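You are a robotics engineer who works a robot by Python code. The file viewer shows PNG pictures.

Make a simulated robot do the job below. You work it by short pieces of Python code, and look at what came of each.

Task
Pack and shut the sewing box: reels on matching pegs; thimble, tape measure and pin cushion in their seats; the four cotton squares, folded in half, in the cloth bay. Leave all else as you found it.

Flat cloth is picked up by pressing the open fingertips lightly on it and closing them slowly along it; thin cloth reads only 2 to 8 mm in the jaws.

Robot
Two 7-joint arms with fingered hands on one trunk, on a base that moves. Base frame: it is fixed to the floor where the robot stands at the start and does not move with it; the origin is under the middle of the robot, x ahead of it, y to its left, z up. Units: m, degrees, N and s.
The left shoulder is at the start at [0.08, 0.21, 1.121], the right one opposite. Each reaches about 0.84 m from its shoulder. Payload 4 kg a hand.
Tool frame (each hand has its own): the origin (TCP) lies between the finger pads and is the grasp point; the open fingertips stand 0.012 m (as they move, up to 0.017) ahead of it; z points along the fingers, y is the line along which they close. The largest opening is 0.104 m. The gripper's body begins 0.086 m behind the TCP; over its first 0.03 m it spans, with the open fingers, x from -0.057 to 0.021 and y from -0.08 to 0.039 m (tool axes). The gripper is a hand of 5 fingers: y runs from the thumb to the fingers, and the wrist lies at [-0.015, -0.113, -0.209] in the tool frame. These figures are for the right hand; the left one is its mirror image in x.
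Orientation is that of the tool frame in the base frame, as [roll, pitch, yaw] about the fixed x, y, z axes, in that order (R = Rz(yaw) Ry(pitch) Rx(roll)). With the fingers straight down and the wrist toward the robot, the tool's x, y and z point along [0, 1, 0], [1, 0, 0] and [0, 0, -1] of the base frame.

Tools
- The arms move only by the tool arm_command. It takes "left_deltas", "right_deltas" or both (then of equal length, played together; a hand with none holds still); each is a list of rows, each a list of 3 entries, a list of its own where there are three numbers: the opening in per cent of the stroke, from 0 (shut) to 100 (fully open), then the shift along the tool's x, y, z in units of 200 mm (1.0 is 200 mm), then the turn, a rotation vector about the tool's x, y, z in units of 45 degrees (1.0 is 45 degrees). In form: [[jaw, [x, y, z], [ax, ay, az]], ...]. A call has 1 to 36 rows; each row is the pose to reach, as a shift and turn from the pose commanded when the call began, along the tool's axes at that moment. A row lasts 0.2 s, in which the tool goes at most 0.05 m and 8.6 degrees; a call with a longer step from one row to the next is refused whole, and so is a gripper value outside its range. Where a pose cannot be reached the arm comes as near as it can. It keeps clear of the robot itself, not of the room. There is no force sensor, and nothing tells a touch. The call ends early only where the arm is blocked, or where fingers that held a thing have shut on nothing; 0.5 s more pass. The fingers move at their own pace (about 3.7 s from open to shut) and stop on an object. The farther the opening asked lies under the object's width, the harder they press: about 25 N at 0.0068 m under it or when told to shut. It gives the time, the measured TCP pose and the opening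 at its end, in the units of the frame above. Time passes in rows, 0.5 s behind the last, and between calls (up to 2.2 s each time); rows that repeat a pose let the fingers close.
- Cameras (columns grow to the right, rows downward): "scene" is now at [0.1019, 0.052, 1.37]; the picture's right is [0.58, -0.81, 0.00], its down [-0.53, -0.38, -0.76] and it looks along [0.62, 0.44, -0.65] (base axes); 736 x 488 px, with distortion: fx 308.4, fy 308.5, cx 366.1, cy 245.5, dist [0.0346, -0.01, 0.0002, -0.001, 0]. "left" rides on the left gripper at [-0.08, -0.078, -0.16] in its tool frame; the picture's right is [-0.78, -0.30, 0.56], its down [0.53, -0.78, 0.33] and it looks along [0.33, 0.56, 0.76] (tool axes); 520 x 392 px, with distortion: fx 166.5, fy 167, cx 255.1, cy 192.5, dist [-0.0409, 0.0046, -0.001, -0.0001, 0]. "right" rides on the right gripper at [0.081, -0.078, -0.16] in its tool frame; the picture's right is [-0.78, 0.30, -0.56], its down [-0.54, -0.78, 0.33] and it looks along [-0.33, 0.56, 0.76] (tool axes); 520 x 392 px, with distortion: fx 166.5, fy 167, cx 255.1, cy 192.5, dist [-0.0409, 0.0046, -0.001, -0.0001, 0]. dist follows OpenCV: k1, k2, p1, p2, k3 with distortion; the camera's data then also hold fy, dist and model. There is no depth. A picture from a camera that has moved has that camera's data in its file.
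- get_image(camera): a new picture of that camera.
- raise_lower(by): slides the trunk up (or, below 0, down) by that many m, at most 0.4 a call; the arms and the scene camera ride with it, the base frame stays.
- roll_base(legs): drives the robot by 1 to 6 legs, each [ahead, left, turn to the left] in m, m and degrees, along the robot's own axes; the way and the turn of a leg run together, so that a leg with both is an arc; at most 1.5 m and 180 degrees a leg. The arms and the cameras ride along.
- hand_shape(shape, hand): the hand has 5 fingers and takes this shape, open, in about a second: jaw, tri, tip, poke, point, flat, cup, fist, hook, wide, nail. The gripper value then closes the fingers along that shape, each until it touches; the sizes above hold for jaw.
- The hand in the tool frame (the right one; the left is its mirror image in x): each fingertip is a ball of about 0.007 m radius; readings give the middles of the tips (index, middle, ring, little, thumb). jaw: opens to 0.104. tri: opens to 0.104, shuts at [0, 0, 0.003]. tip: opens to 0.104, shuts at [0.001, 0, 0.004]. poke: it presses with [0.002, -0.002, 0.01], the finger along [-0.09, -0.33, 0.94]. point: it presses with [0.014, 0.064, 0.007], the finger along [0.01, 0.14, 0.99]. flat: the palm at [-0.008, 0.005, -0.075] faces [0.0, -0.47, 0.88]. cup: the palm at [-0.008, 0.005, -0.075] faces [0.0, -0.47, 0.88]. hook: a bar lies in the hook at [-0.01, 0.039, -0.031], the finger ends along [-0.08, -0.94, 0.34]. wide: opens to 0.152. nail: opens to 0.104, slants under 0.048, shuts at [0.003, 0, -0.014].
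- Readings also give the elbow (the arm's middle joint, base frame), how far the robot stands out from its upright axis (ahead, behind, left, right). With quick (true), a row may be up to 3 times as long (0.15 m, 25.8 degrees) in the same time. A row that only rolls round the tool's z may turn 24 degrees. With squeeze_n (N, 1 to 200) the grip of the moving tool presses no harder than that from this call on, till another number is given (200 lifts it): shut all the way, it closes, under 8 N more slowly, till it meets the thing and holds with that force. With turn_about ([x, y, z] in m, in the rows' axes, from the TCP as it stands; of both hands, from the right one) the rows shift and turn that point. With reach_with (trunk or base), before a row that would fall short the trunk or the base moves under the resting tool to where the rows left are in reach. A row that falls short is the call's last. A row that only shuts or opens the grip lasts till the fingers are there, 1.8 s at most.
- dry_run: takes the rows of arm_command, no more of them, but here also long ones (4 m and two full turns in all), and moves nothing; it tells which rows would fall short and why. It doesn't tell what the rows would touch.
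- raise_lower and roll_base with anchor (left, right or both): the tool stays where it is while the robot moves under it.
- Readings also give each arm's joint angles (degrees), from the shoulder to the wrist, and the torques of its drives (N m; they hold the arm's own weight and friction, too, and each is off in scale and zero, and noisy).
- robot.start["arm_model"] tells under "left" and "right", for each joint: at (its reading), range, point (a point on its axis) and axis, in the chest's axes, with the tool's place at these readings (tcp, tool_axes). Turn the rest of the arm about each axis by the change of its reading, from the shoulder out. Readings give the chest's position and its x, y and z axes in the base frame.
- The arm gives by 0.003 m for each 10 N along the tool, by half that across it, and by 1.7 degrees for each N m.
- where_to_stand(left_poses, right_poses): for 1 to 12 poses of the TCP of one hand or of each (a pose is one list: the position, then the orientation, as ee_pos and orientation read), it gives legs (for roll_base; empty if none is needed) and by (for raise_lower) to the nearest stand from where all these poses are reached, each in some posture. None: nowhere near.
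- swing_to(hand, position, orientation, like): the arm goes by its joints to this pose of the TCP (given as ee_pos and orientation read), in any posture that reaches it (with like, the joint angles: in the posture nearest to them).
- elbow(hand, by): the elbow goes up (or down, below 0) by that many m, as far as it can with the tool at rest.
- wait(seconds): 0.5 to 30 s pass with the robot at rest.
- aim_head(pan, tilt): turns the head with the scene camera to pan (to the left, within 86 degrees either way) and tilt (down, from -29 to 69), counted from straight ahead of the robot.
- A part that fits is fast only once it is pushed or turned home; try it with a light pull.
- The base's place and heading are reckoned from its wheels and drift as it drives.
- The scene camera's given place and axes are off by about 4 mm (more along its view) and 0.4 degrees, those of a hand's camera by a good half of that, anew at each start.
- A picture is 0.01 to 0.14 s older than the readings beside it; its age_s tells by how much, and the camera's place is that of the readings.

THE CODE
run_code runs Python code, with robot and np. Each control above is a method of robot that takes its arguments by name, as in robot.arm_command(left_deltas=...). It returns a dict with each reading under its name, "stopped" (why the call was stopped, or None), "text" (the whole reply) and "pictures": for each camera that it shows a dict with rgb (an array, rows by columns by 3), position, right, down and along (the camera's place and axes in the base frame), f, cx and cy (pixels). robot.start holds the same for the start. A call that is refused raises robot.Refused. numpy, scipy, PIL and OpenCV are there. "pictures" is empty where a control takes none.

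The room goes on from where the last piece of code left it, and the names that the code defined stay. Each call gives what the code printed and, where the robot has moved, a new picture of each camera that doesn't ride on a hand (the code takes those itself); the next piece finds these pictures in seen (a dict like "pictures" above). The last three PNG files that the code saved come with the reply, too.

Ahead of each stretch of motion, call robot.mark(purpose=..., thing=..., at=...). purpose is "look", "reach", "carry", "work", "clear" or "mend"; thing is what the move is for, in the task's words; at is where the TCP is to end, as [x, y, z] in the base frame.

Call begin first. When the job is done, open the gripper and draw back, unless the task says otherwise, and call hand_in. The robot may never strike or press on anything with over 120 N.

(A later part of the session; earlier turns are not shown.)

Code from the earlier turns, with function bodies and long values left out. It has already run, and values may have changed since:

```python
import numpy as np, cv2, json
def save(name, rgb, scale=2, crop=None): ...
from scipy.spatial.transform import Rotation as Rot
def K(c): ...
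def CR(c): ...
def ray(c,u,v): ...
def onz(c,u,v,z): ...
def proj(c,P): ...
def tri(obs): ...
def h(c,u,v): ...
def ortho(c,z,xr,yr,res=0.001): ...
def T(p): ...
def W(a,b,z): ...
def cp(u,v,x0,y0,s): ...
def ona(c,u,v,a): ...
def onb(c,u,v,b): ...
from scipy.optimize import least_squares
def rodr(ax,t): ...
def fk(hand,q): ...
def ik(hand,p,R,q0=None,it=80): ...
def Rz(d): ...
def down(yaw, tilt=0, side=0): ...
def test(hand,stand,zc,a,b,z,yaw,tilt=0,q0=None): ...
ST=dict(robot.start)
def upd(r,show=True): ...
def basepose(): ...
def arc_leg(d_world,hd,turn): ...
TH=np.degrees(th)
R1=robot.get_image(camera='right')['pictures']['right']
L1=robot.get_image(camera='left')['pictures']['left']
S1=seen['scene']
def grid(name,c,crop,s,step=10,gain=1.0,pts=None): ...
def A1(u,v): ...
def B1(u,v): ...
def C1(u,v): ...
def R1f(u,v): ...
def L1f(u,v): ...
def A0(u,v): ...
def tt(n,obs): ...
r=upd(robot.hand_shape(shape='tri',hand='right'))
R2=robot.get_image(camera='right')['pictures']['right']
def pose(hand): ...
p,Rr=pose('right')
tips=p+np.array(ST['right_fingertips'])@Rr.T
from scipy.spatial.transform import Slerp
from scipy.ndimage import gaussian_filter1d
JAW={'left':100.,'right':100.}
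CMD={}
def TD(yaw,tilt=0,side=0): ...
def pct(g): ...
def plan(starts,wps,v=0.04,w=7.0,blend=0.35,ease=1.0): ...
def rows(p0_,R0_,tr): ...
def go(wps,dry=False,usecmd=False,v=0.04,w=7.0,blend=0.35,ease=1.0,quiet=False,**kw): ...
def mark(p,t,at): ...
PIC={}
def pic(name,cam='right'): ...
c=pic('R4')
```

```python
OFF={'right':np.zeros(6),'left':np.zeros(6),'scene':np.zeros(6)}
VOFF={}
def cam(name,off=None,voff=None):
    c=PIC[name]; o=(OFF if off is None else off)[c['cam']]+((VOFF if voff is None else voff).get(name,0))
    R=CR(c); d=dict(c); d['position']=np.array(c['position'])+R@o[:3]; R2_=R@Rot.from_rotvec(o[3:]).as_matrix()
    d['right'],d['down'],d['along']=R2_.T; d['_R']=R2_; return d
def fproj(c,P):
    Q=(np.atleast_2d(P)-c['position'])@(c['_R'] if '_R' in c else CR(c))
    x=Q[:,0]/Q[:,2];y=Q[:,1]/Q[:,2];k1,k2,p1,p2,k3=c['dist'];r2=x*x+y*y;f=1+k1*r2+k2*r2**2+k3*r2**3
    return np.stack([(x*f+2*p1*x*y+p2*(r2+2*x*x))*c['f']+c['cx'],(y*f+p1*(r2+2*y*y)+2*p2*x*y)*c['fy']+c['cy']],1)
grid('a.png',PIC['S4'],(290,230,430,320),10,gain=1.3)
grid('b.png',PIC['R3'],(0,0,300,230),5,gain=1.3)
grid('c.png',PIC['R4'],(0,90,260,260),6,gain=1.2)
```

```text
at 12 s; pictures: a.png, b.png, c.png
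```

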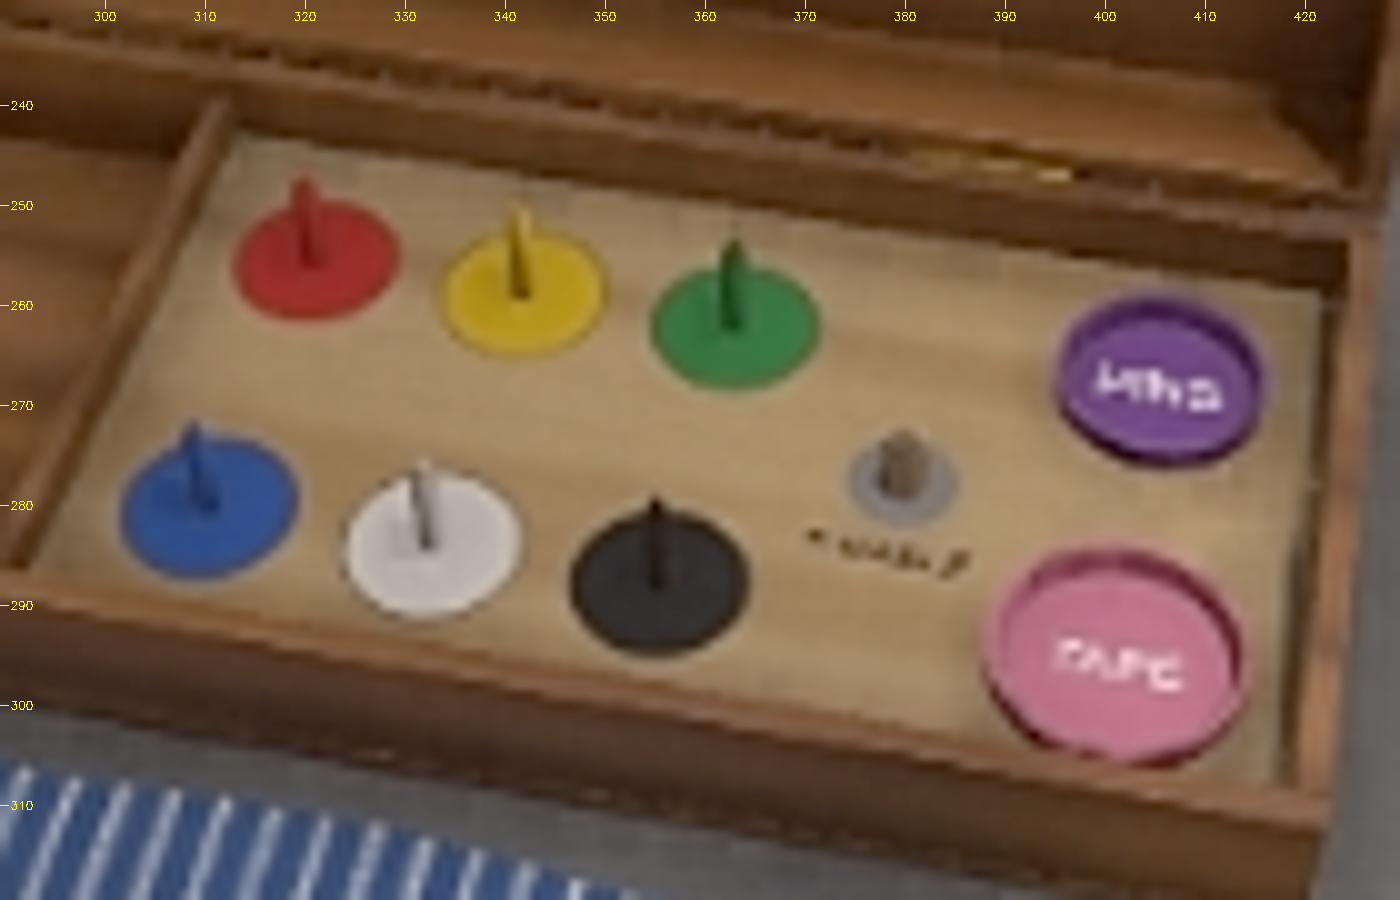

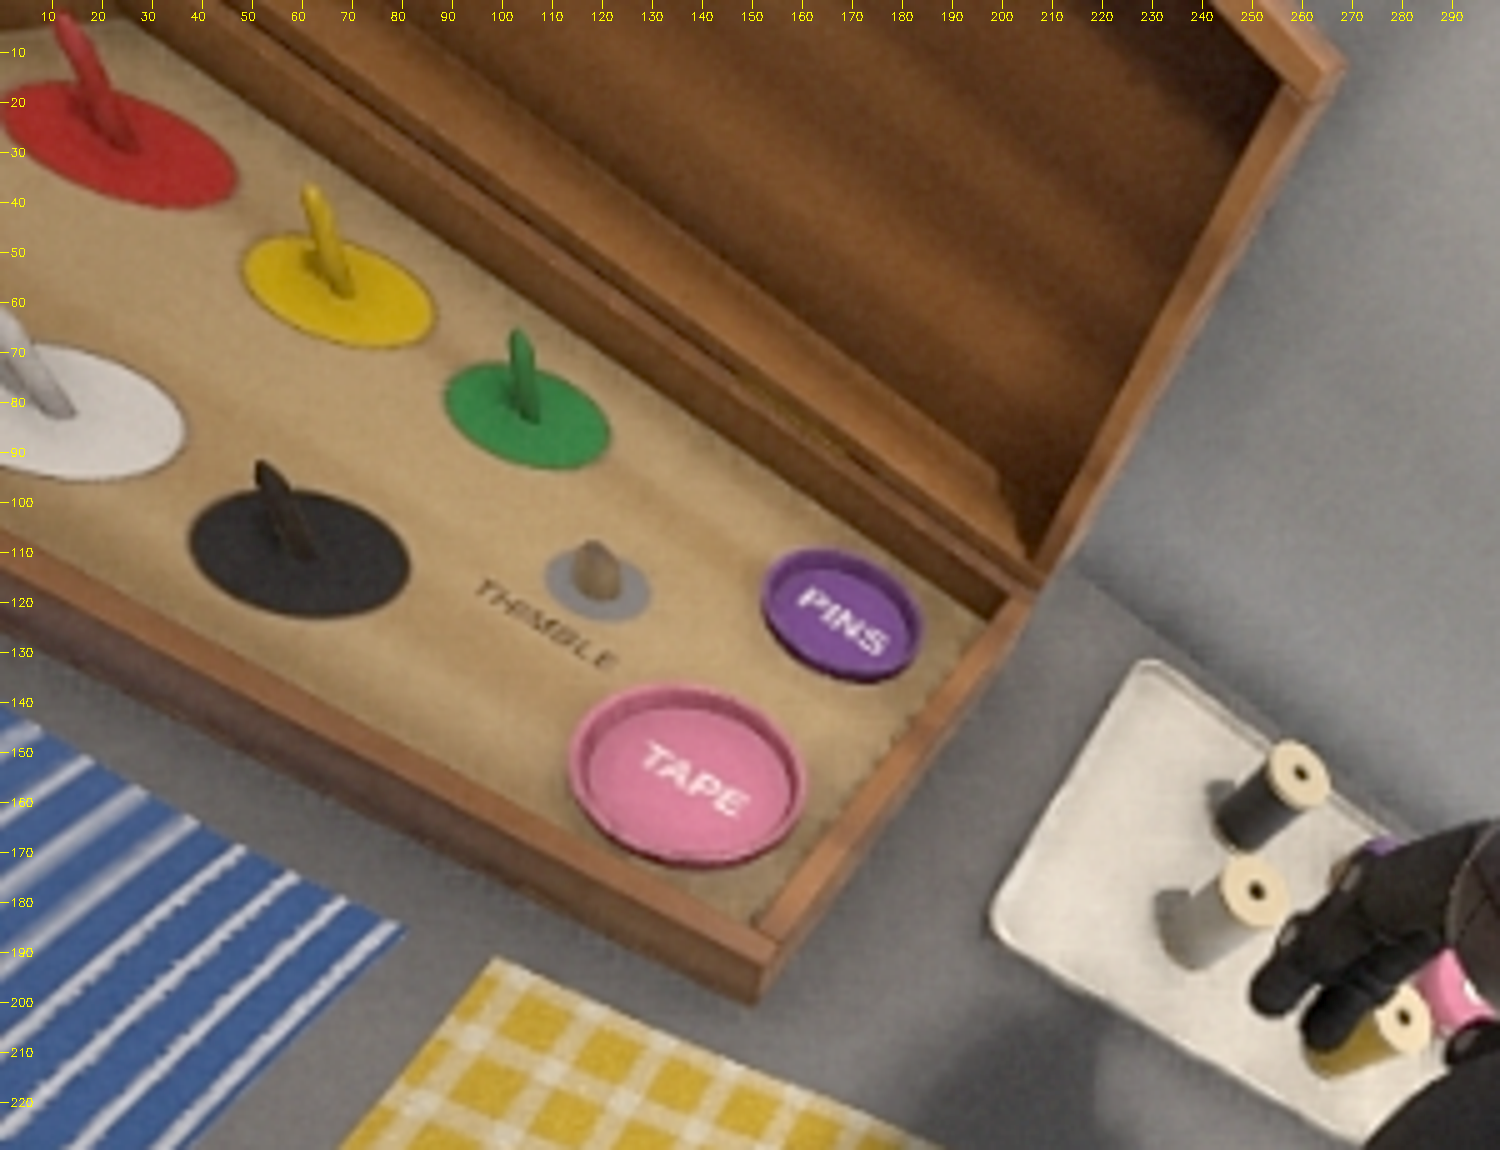

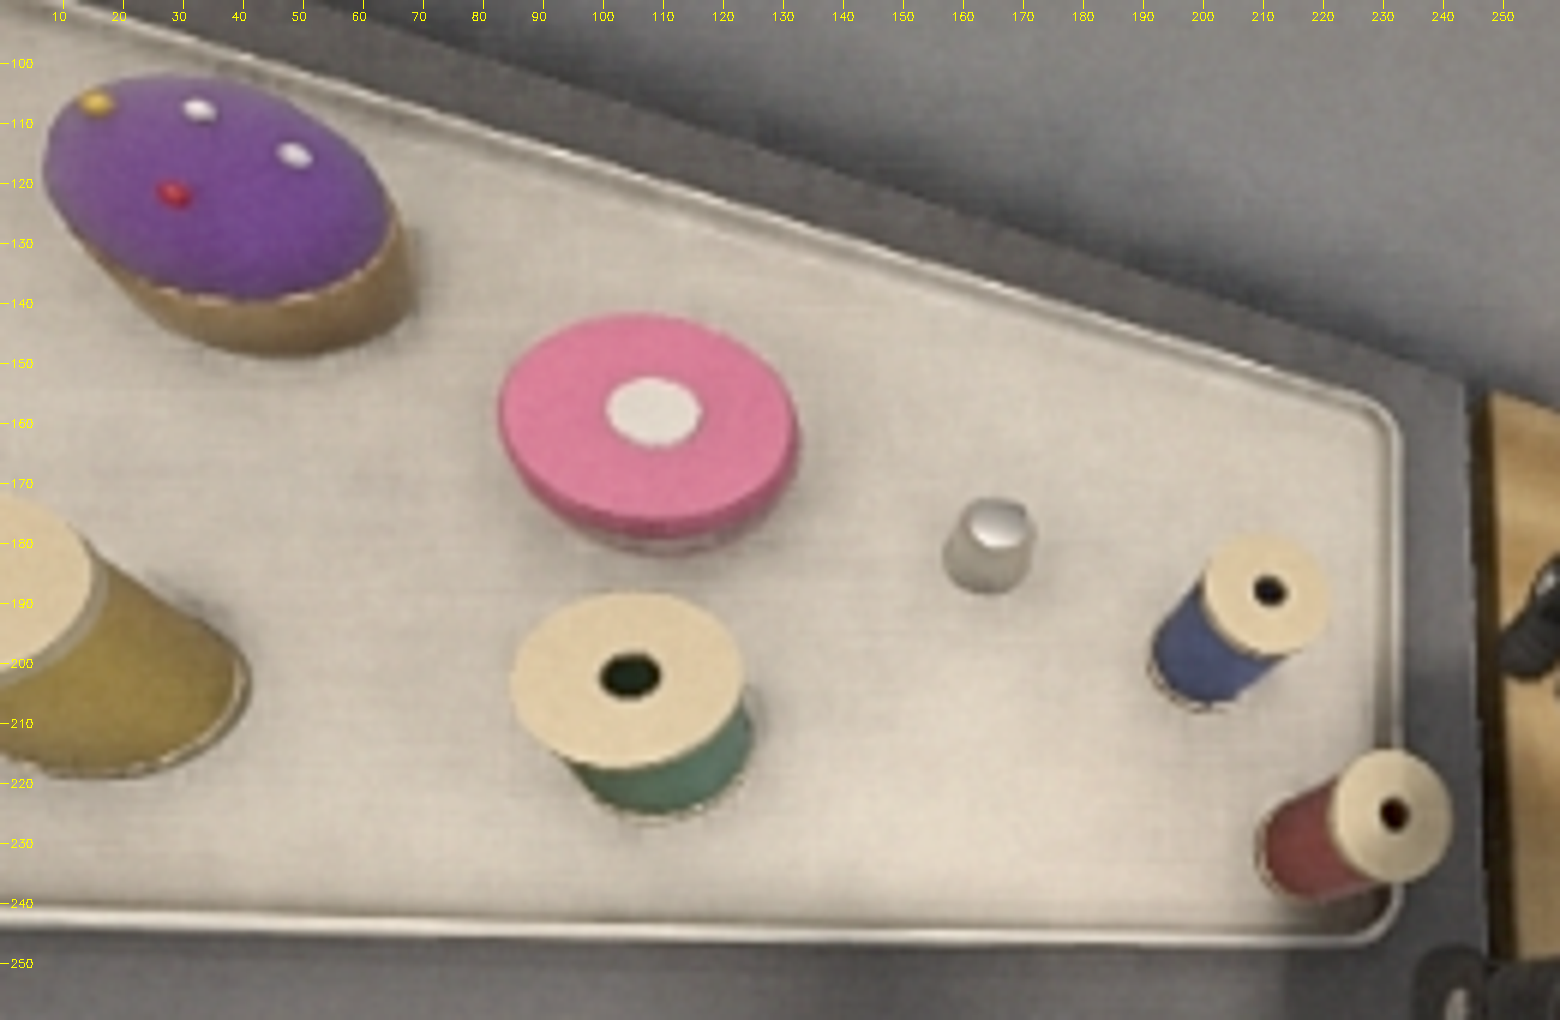

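```python
from scipy.ndimage import map_coordinates
def blob(name,u,v,rad=3.5,dark=True):
    im=np.asarray(PIC[name]['rgb']).astype(float).mean(2)
    for _ in range(3):
        g=np.arange(-rad,rad+.01,.25);U,V=np.meshgrid(u+g,v+g);I=map_coordinates(im,[V,U],order=1);m=(U-u)**2+(V-v)**2<=rad**2
        if not dark: I=-I
        lo=I[m].min();hi=np.percentile(I[m],85);w_=np.clip((hi-I)/(hi-lo)-0.3,0,1)*m
        u=(U*w_).sum()/w_.sum();v=(V*w_).sum()/w_.sum()
    return float(u),float(v)
OBS=[]
def ob(pt,view,uv,s=0.4): OBS.append((pt,view,np.array(uv,float),s))
for n,uv in dict(black=(659,140),white=(667,247),yellow=(860,297),green=(1052,329),blue=(1308,305),red=(1440,416)).items():
    ob('h_'+n,'S1',blob('S1',*cp(*uv,350,230,5),rad=3.2),0.15)
for n,uv in dict(black=(659,140),white=(667,247)).items():
    ob('h_'+n,'S4',blob('S4',*cp(*uv,350,230,5),rad=3.2),0.15)
for n,uv in dict(black=(1300,773),white=(1256,891),yellow=(1404,1017)).items(): ob('h_'+n,'R3',blob('R3',*cp(*uv,0,0,5),rad=3.2),0.15)
for n,uv,rd in [('green',(630,676),8),('blue',(1269,591),5),('red',(1394,815),5)]: ob('h_'+n,'R4',blob('R4',*cp(*uv,0,90,6),rad=rd),0.15)
ob('tapedot','R4',cp(654,411,0,90,6),.3); ob('tapedot','S1',cp(958,252,350,230,5),.3)
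for n,a_,b_ in [('pinY',(96,103),(786,162)),('pinW1',(199,110),(813,159)),('pinW2',(295,155),(838,168)),('pinR',(174,194),(815,189))]:
    ob(n,'R4',cp(*a_,0,90,6),.3); ob(n,'S1',cp(*b_,350,230,5),.5)
for n,uv in dict(red=(317,260),yellow=(523,293),green=(735,328),blue=(209,508),white=(432,545),black=(659,584),thimble=(903,481)).items(): ob('d_'+n,'S4',cp(*uv,290,230,10),.3)
for n,uv in dict(red=(122,146),yellow=(341,292),green=(529,416),black=(303,554),thimble=(598,584)).items(): ob('d_'+n,'R3',cp(*uv,0,0,5),.5)
for n,uv in dict(red=(456,256),yellow=(583,417),blue=(261,381),white=(409,563),black=(552,740)).items(): ob('d_'+n,'R1',cp(*uv,200,115,9),.3)
for n,uv in dict(red=(791,43),blue=(824,82),white=(899,43)).items(): ob('d_'+n,'L1',cp(*uv,0,0,2),.7)
for n,a_,b_ in [('yellow',(311,186),(521,205)),('green',(518,331),(735,240)),('black',(261,462),(656,497)),('thimble',(593,545),(903,435))]:
    ob('t_'+n,'R3',cp(*a_,0,0,5),.7); ob('t_'+n,'S4',cp(*b_,290,230,10),.5)
ob('lidR','R3',cp(1347,68,0,0,5),.7);ob('lidR','R1',cp(1006,456,0,0,2.5),.7);ob('lidR','S1',cp(1407,246,160,140,5),.7)
ob('blueFR','R3',cp(408,931,0,0,5),.7);ob('blueFR','S1',cp(155,477,350,230,5),.6)
ob('yelFL','R3',cp(496,957,0,0,5),.7);ob('yelFL','S1',cp(205,481,350,230,5),.6)
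for n,a_,b_,c_ in [('redFR',(424,348),(517,812),(738,197)),('redFL',(203,78),(32,731),(535,285)),('blueFL',(458,378),(586,819),(772,176))]:
    ob(n,'R1',cp(*a_,0,0,2.5),.8);ob(n,'S1',cp(*b_,160,140,5),.6);ob(n,'L1',cp(*c_,0,0,2),1.)
EDG=[]  # (circle name, view, pixel, normal, angle, sigma)
RAD={'d_':0.02,'h_':0.015}
PT={}
def BA(verbose=True):
    names=sorted({o[0] for o in OBS}|{e[0] for e in EDG}); views=sorted({o[1] for o in OBS}|{e[1] for e in EDG})
    for n in names:
        if n not in PT: PT[n]=tri([(cam(o[1]),*o[2]) for o in OBS if o[0]==n])[0]
    ck=['right','left','scene']; rk=list(RAD)
    x0=np.r_[np.concatenate([OFF[k] for k in ck]),np.concatenate([VOFF.get(v,np.zeros(6)) for v in views]),np.concatenate([PT[n] for n in names]),[RAD[k] for k in rk]]
    def un(x):
        off={k:x[6*i:6*i+6] for i,k in enumerate(ck)};j=18
        vo={v:x[j+6*i:j+6*i+6] for i,v in enumerate(views)};j+=6*len(views)
        P={n:x[j+3*i:j+3*i+3] for i,n in enumerate(names)};j+=3*len(names)
        return off,vo,P,dict(zip(rk,x[j:]))
    byv={v:[o for o in OBS if o[1]==v] for v in views}; ebv={v:[e for e in EDG if e[1]==v] for v in views}
    def f(x):
        off,vo,P,rd=un(x);res=[]
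        for v in views:
            c=cam(v,off,vo);ob_=byv[v]
            if ob_: res.append(((fproj(c,np.array([P[o[0]] for o in ob_]))-np.array([o[2] for o in ob_]))/np.array([o[3] for o in ob_])[:,None]).ravel())
            for n,_,px,nr,ang,s in ebv[v]:
                X=P[n]+rd[n[:2]]*np.stack([np.cos(ang),np.sin(ang),0*ang],1)
                res.append(((fproj(c,X)-px)*nr).sum(1)/s)
            res.append(vo[v]/np.r_[[.0004]*3,[.0007]*3])
        for k in ck: res.append(off[k]/(np.r_[.003,.003,.005,[.005]*3] if k=='scene' else np.r_[.002,.002,.003,[.003]*3]))
        for g in('h_','d_'):
            z=np.array([P[n][2] for n in names if n.startswith(g)]); res.append((z-z.mean())/.0003)
        return np.concatenate(res)
    s=least_squares(f,x0,loss='soft_l1',f_scale=2,x_scale=1e-3)
    off,vo,P,rd=un(s.x);OFF.update(off);VOFF.update(vo);PT.update(P);RAD.update(rd)
    cov=np.linalg.pinv(s.jac.T@s.jac);sd=np.sqrt(np.diag(cov))
    if verbose:
        print('cost',s.cost,len(s.fun))
        for i,k in enumerate(ck): print(k,(off[k][:3]*1e3).round(1),np.degrees(off[k][3:]).round(2),'sd',(sd[6*i:6*i+3]*1e3).round(1),np.degrees(sd[6*i+3:6*i+6]).round(2))
        j=18+6*len(views)
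        for i,n in enumerate(names): print(n,T(P[n]),(sd[j+3*i:j+3*i+3]*1e3).round(1),[(o[1],(fproj(cam(o[1]),P[n])[0]-o[2]).round(1).tolist()) for o in OBS if o[0]==n])
        print(RAD)
BA()
```

```text
cost 21.393734447272074 203
right [ 0.1 -1.7 -0.2] [-0.03  0.18 -0.  ] sd [1.5 1.6 2.3] [0.14 0.14 0.12]
left [ 1.   1.  -1.1] [-0.01  0.04  0.15] sd [1.9 1.8 2.4] [0.16 0.16 0.17]
scene [-1.6  0.4  0.2] [ 0.05 -0.24  0.02] sd [2.  2.2 1.9] [0.17 0.14 0.1 ]
blueFL [0.2703 0.8041 0.7626] [2.8 2.3 3.7] [('R1', [-0.5, -0.1]), ('S1', [0.3, -0.1]), ('L1', [-0.0, -0.1])]
blueFR [0.2615 0.5592 0.7599] [2.3 2.3 4.3] [('R3', [-0.1, -0.6]), ('S1', [0.4, 0.6])]
d_black [0.332  0.6306 0.7851] [2.4 1.8 2.5] [('S4', [0.1, 0.0]), ('R3', [-0.0, -0.0]), ('R1', [-0.0, -0.1])]
d_blue [0.3333 0.741  0.7851] [2.5 2.  2.5] [('S4', [-0.1, -0.0]), ('R1', [0.1, 0.0]), ('L1', [0.1, 0.3])]
d_green [0.4141 0.6298 0.7851] [2.7 2.  2.5] [('S4', [0.0, -0.1]), ('R3', [-0.1, 0.1])]
d_red [0.4155 0.7402 0.7851] [2.7 2.1 2.5] [('S4', [-0.2, 0.1]), ('R3', [0.2, -0.1]), ('R1', [0.1, 0.0]), ('L1', [0.3, 0.1])]
d_thimble [0.3734 0.5804 0.7851] [2.5 1.8 2.5] [('S4', [-0.1, 0.0]), ('R3', [0.1, 0.1])]
d_white [0.3329 0.686  0.7851] [2.4 1.9 2.5] [('S4', [-0.1, -0.0]), ('R1', [0.1, -0.1]), ('L1', [0.4, 0.2])]
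d_yellow [0.4149 0.6849 0.7851] [2.7 2.  2.5] [('S4', [0.0, 0.0]), ('R3', [0.0, -0.2]), ('R1', [-0.1, 0.1])]
h_black [0.4559 0.3492 0.8181] [2.5 1.7 2.4] [('S1', [-0.1, -0.0]), ('S4', [0.1, -0.0]), ('R3', [-0.0, 0.0])]
h_blue [0.41   0.0847 0.8181] [2.2 1.6 2.4] [('S1', [-0.1, 0.0]), ('R4', [0.1, 0.0])]
h_green [0.3746 0.1938 0.818 ] [2.1 1.5 2.3] [('S1', [0.0, -0.1]), ('R4', [-0.0, 0.0])]
h_red [0.3599 0.0532 0.8181] [2.1 1.6 2.4] [('S1', [0.0, 0.1]), ('R4', [-0.0, -0.0])]
h_white [0.3888 0.35   0.818 ] [2.3 1.6 2.4] [('S1', [-0.0, -0.0]), ('S4', [-0.0, -0.0]), ('R3', [0.0, 0.1])]
h_yellow [0.3765 0.2703 0.8181] [2.2 1.5 2.4] [('S1', [-0.0, 0.1]), ('R3', [0.0, -0.0])]
lidR [0.4855 0.4719 0.9858] [4.5 2.  2.4] [('R3', [-3.0, 0.4]), ('R1', [0.9, 0.2]), ('S1', [0.8, -2.9])]
pinR [0.4534 0.2743 0.8028] [2.4 1.8 2.6] [('R4', [-0.0, 0.0]), ('S1', [-0.0, -0.3])]
pinW1 [0.4684 0.2746 0.807 ] [2.4 1.9 2.6] [('R4', [-0.0, 0.0]), ('S1', [-0.0, -0.1])]
pinW2 [0.466  0.2628 0.8049] [2.4 1.8 2.6] [('R4', [0.0, -0.0]), ('S1', [0.0, 0.1])]
pinY [0.466  0.2864 0.8045] [2.4 1.9 2.6] [('R4', [0.0, -0.0]), ('S1', [0.0, 0.0])]
redFL [0.2707 1.0885 0.7588] [3.  5.8 5.2] [('R1', [-0.7, 0.3]), ('S1', [0.4, -0.4]), ('L1', [-0.6, 0.0])]
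redFR [0.2671 0.8372 0.7606] [2.9 2.6 4. ] [('R1', [0.0, -0.4]), ('S1', [0.2, 0.7]), ('L1', [-0.6, -0.9])]
t_black [0.3327 0.6308 0.816 ] [2.5 2.5 3.2] [('R3', [0.0, -0.1]), ('S4', [0.0, 0.1])]
t_green [0.415  0.6298 0.8154] [3.2 3.  3.6] [('R3', [0.1, -0.1]), ('S4', [-0.0, 0.1])]
t_thimble [0.3732 0.5807 0.8022] [3.2 2.7 4.1] [('R3', [0.0, -0.0]), ('S4', [0.0, 0.0])]
t_yellow [0.4148 0.6836 0.817 ] [3.  3.  3.2] [('R3', [0.1, -0.2]), ('S4', [-0.0, 0.2])]
tapedot [0.44   0.2072 0.7868] [2.3 1.7 2.5] [('R4', [-0.0, -0.0]), ('S1', [0.0, 0.1])]
yelFL [0.2644 0.5383 0.7609] [2.4 2.1 4.4] [('R3', [-0.0, -0.1]), ('S1', [0.0, 0.0])]
{'d_': np.float64(-0.13517741474380934), 'h_': np.float64(0.19386419734267296)}
at 12 s; pictures: none, as the robot has not moved
```

```python
RAD.update({'d_':0.02,'h_':0.015})
def sph(c,P,r,n=40):
    d=P-c['position'];d/=np.linalg.norm(d);e1=np.cross(d,[0.3,0.2,1]);e1/=np.linalg.norm(e1);e2=np.cross(d,e1);t=np.linspace(0,2*np.pi,n,endpoint=False)
    return P+r*(np.outer(np.cos(t),e1)+np.outer(np.sin(t),e2))
def circ(P,r,n=40,ax=None):
    t=np.linspace(0,2*np.pi,n,endpoint=False);X=r*np.stack([np.cos(t),np.sin(t),0*t],1)
    if ax is not None:
        v=np.cross([0,0,1],ax); X=X@Rot.from_rotvec(v).as_matrix().T
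    return P+X
def tipsof(name,hand='right'):
    st=PIC[name]['st'];R=Rot.from_euler('xyz',st[hand+'_orientation'],degrees=True).as_matrix()
    return np.array(st[hand+'_ee_pos'])+np.array(st[hand+'_fingertips'])@R.T
c=cam('R4');tp=tipsof('R4')
pts=np.vstack([sph(c,tp[i],0.007,24) for i in(0,1,4)]+[circ(PT['h_red'],0.016),circ(PT['h_blue'],0.016),circ(PT['h_red']-[0,0,.05],0.016),circ(PT['h_red'],0.004,12)])
grid('a.png',c,(185,165,300,285),10,gain=1.6,pts=fproj(c,pts))
c=cam('R3');tp=tipsof('R3')
pts=np.vstack([sph(c,tp[i],0.007,24) for i in(0,1,4)]+[circ(PT['h_black'],0.016),circ(PT['h_white'],0.016),circ(PT['h_white']-[0,0,.05],0.016),circ(PT['h_black']-[0,0,.05],0.016)])
grid('b.png',c,(215,140,300,285),8,gain=1.6,pts=fproj(c,pts))
```

```text
at 12 s; pictures: a.png, b.png
```

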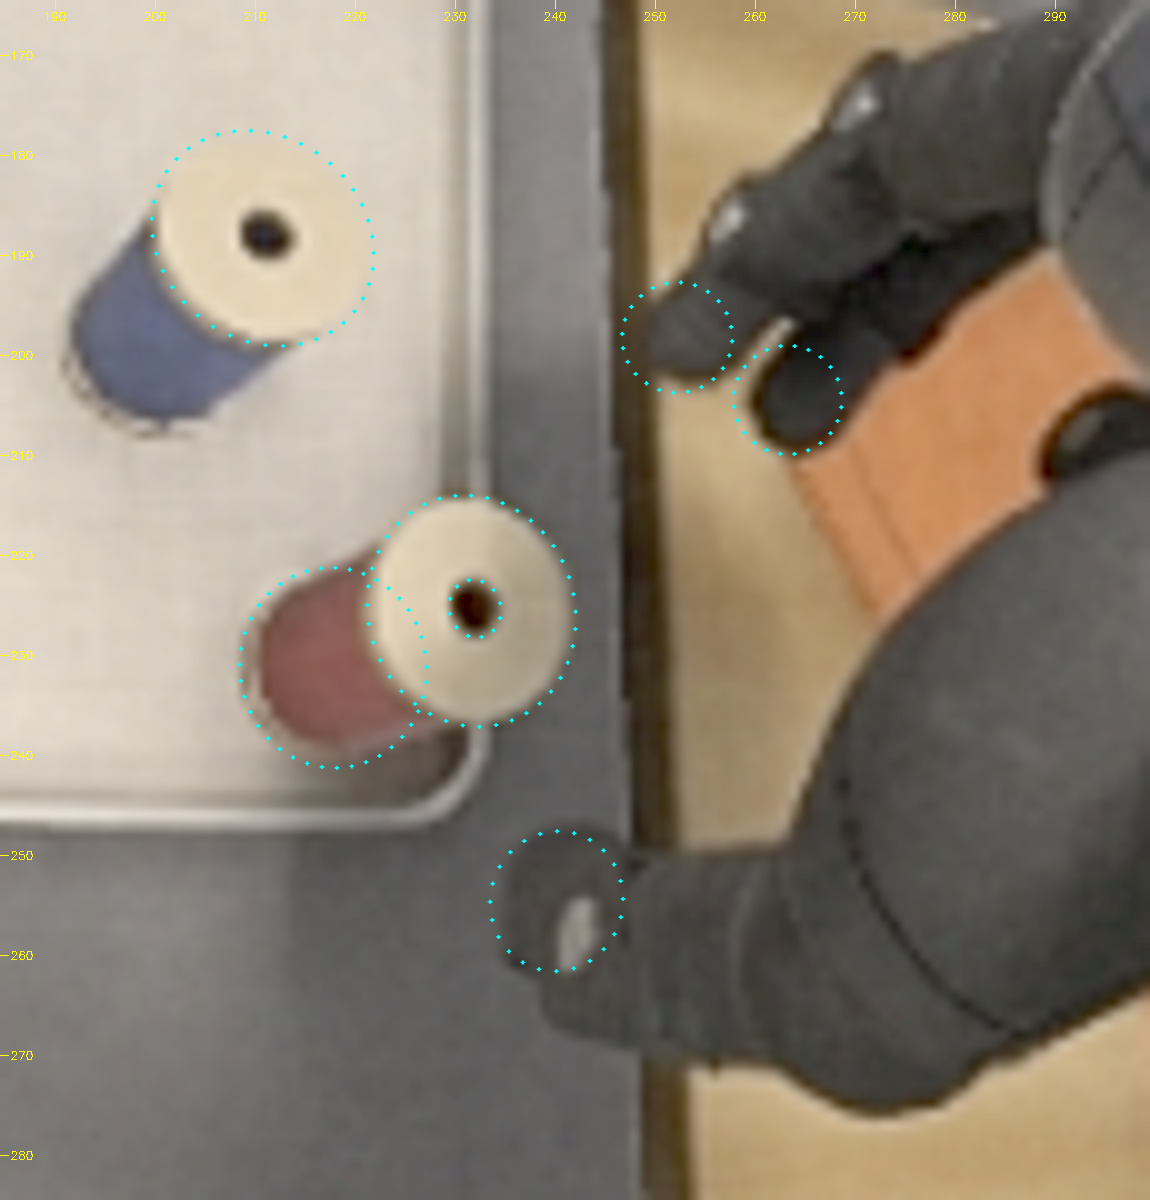

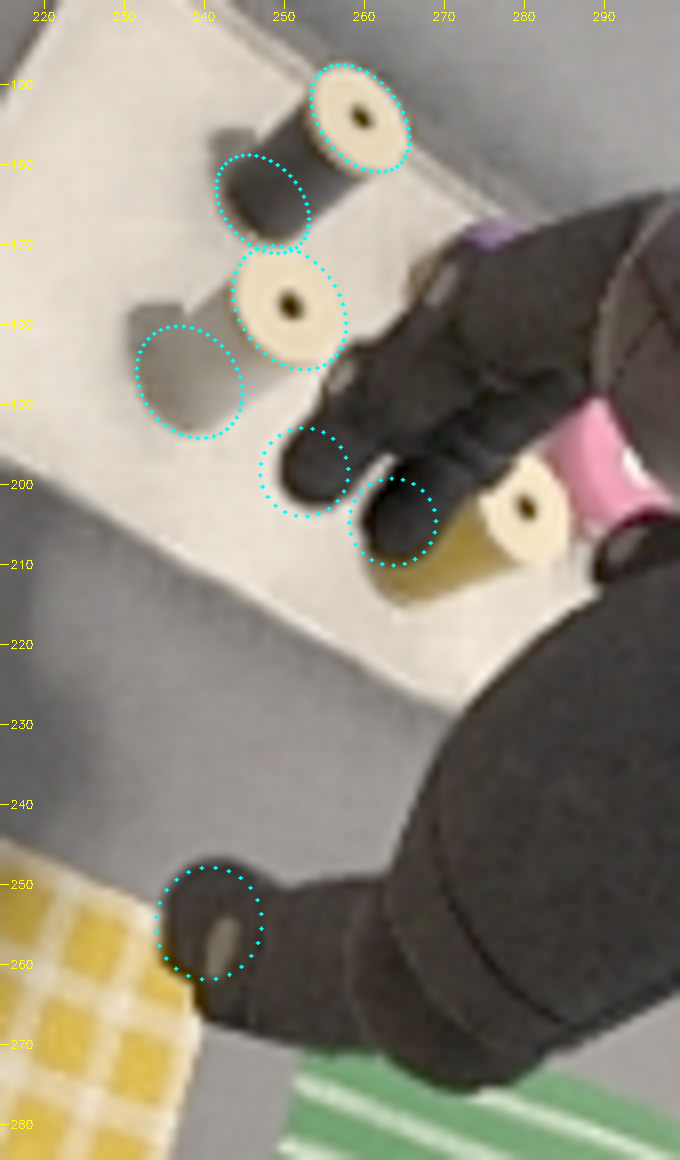

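```python
g=PT['h_red']+[0,0,-0.012]
mark('reach','red reel',g)
go([dict(right=(g+[0,0,0.03],None,46)),dict(right=(g,None,46),v=0.02)],v=0.025)
pic('R5');pic('S5','scene')
c=cam('R5');tp=tipsof('R5')
pts=np.vstack([sph(c,tp[i],0.007,24) for i in(0,1,4)]+[circ(PT['h_red'],0.0155),circ(PT['h_blue'],0.0155),circ(PT['h_red']-[0,0,.05],0.0155),circ(PT['h_red'],0.004,12)])
grid('a.png',c,(195,160,310,280),9,gain=1.6,pts=fproj(c,pts))
print(ST['right_fingertips'])
```

```text
right 4 rows; at [0.3596 0.0527 0.806 ] err mm [-0.3 -0.4 -0.1] deg [ 0. -0. -0.] gap 0.0468 elbow [0.16 0.36 0.92] chest z 1.1203
[[0.0088, 0.0307, 0.004], [-0.0088, 0.0312, 0.0043], [-0.0253, -0.0068, -0.0568], [-0.0368, -0.0082, -0.062], [0.0003, -0.032, 0.0028]]
at 13 s; pictures: scene, a.png
```

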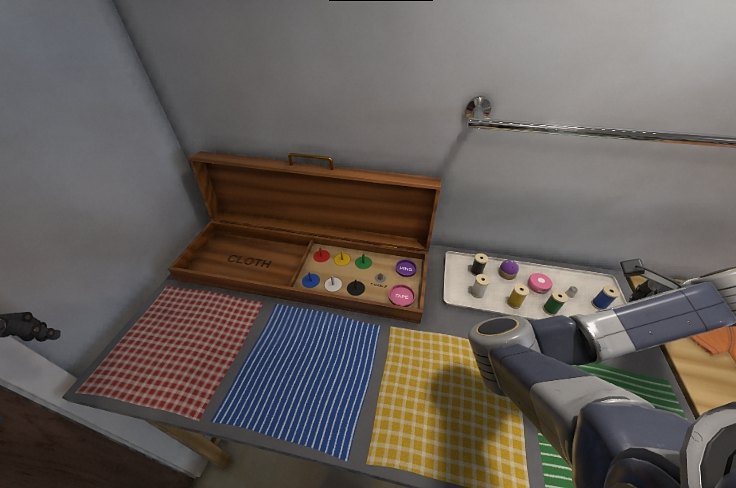

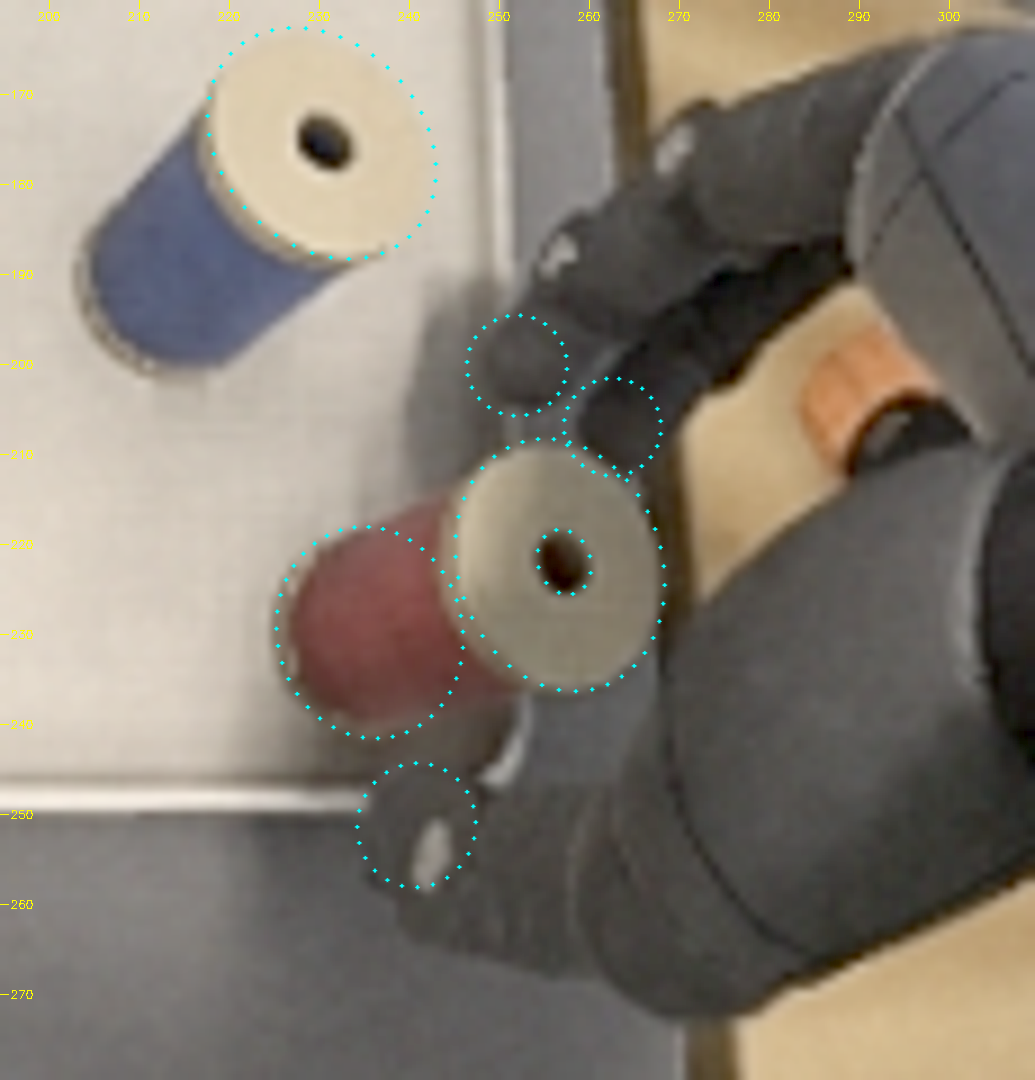

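```python
ob('h_red','R5',blob('R5',257,222.3,rad=5.5),0.15); ob('h_blue','R5',blob('R5',230.6,175.3,rad=5.5),0.15)
def grip(hand,j,n=1,**kw):
    r=upd(robot.arm_command(**{hand+'_deltas':[[float(j),[0,0,0],[0,0,0]]]*n},**kw)); JAW[hand]=float(j)
    print('gap',ST[hand+'_finger_gap'],ST[hand+'_fingertips'],'t',ST['clock']); return r
r=grip('right',0,squeeze_n=10)
pic('R6')
c=cam('R6');tp=tipsof('R6')
pts=np.vstack([sph(c,tp[i],0.007,24) for i in(0,1,4)]+[circ(PT['h_red'],0.0155),circ(PT['h_blue'],0.0155),circ(PT['h_red']-[0,0,.05],0.0155),circ(PT['h_red'],0.004,12)])
grid('a.png',c,(195,160,310,280),9,gain=1.6,pts=fproj(c,pts))
print(r['text'])
```

```text
gap 0.022 [[0.009, 0.0191, 0.0041], [-0.0093, 0.0182, 0.0034], [-0.0248, -0.0064, -0.0608], [-0.0349, -0.0073, -0.0658], [0.0002, -0.0195, 0.0032]] t 14.6
clock: 14.6
left_ee_pos: [0.0789, 1.079, 0.9305]
left_orientation: [-179.9, 0.1, 125.9]
left_finger_gap: 0.1037
left_shape: jaw
left_fingertips: [[-0.0061, 0.0581, 0.0028], [0.0114, 0.0585, 0.0035], [0.028, 0.0596, 0.0004], [0.0426, 0.0563, -0.0185], [-0.0003, -0.0592, 0.0015]]
left_joint angles: [92.9, 48.0, -46.5, 114.5, 61.3, -101.6, -8.2]
left_joint torques: [-0.07, 8.52, 3.23, 2.44, 0.15, 0.91, 0.03]
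left_elbow: [-0.163, 0.892, 0.91]
right_ee_pos: [0.7044, 0.2587, 0.8062]
right_orientation: [179.8, -0.2, 81.6]
right_finger_gap: 0.022
right_shape: tri
right_fingertips: [[0.009, 0.0191, 0.0041], [-0.0093, 0.0182, 0.0034], [-0.0248, -0.0064, -0.0608], [-0.0349, -0.0073, -0.0658], [0.0002, -0.0195, 0.0032]]
right_joint angles: [14.3, 48.6, 66.9, 89.4, -20.6, -79.2, -42.3]
right_joint torques: [-0.09, 8.36, -3.03, 5.05, 0.58, 0.88, 0.01]
right_elbow: [0.425, 0.491, 0.916]
right joints allow a turn about the tool's z of: [160.0, -130.0]
trunk travel left (down, up): [-0.496, 0.344]
robot x, y, heading: [0.0397, 0.5179, 35.5]
stands out: [0.44, 0.27, 0.5, 0.66]
chest position: [0.0414, 0.5182, 1.1203]
chest axes: [[0.8106, 0.5856, -0.0018], [-0.5856, 0.8106, -0.0002], [0.0014, 0.0012, 1.0]]
head pan, tilt: [-8.0, 44.9]
at 15 s; pictures: scene, a.png
```

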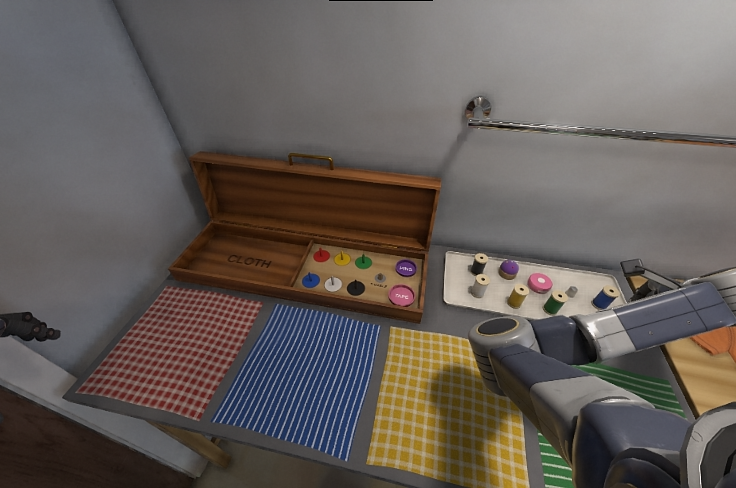

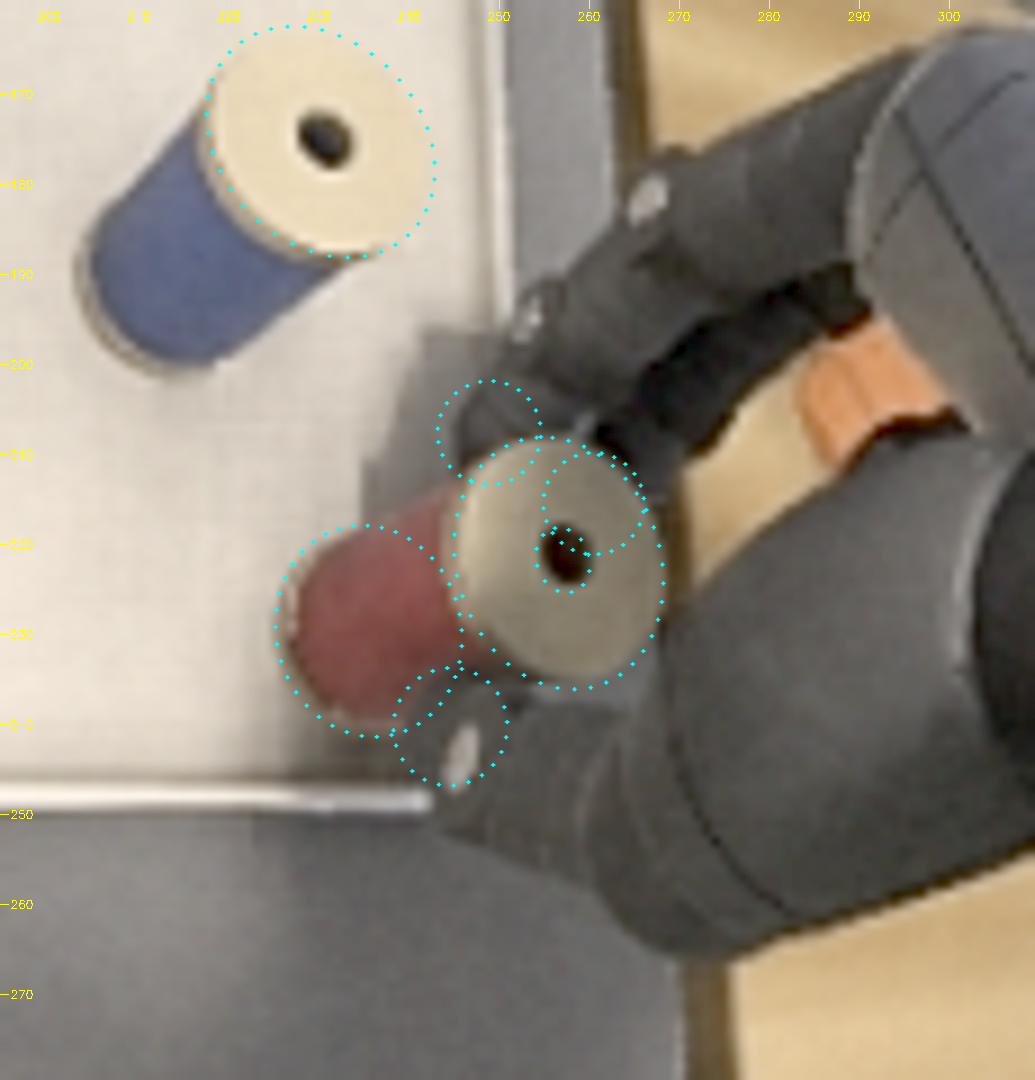

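```python
p,R=pose('right')
hov=PT['d_red'].copy(); hov[2]=0.865
wps=[dict(right=(p+[0,0,0.07],None,0),v=0.025),dict(right=(W(0.375,0.45,0.888),TD(-2),0)),dict(right=(W(0.405,0.70,0.882),TD(10),0)),dict(right=(hov,TD(10),0),v=0.025)]
r=go(wps,dry=True)
if 'every row is in reach' in r['text']:
    mark('carry','red reel',hov-[0,0,0.04])
    go(wps)
    pic('R7');pic('S7','scene');pic('L7','left')
    c=cam('R7'); grid('a.png',c,(170,150,310,290),8,gain=1.6,pts=fproj(c,np.vstack([circ(PT['d_red'],0.02),circ(PT['d_yellow'],0.02),circ(PT['d_blue'],0.02),PT['d_red']+[0,0,0.031]])))
    save('b.png',c['rgb'],2.5)
    grid('c.png',PIC['L7'],(330,0,490,110),8,gain=1.8)
```

```text
22 rows; every row is in reach
right fingertips at the last pose, as now bent (base frame): [[0.574, 0.95, 0.86], [0.581, 0.934, 0.86], [0.566, 0.908, 0.925], [0.57, 0.898, 0.93], [0.544, 0.925, 0.861]]
right 22 rows; at [0.4157 0.7406 0.8638] err mm [ 0.2  0.4 -1.2] deg [ 0.3 -0.1 -0.2] gap 0.0227 elbow [0.06 0.56 0.99] chest z 1.1205
at 20 s; pictures: scene, a.png, b.png, c.png
```

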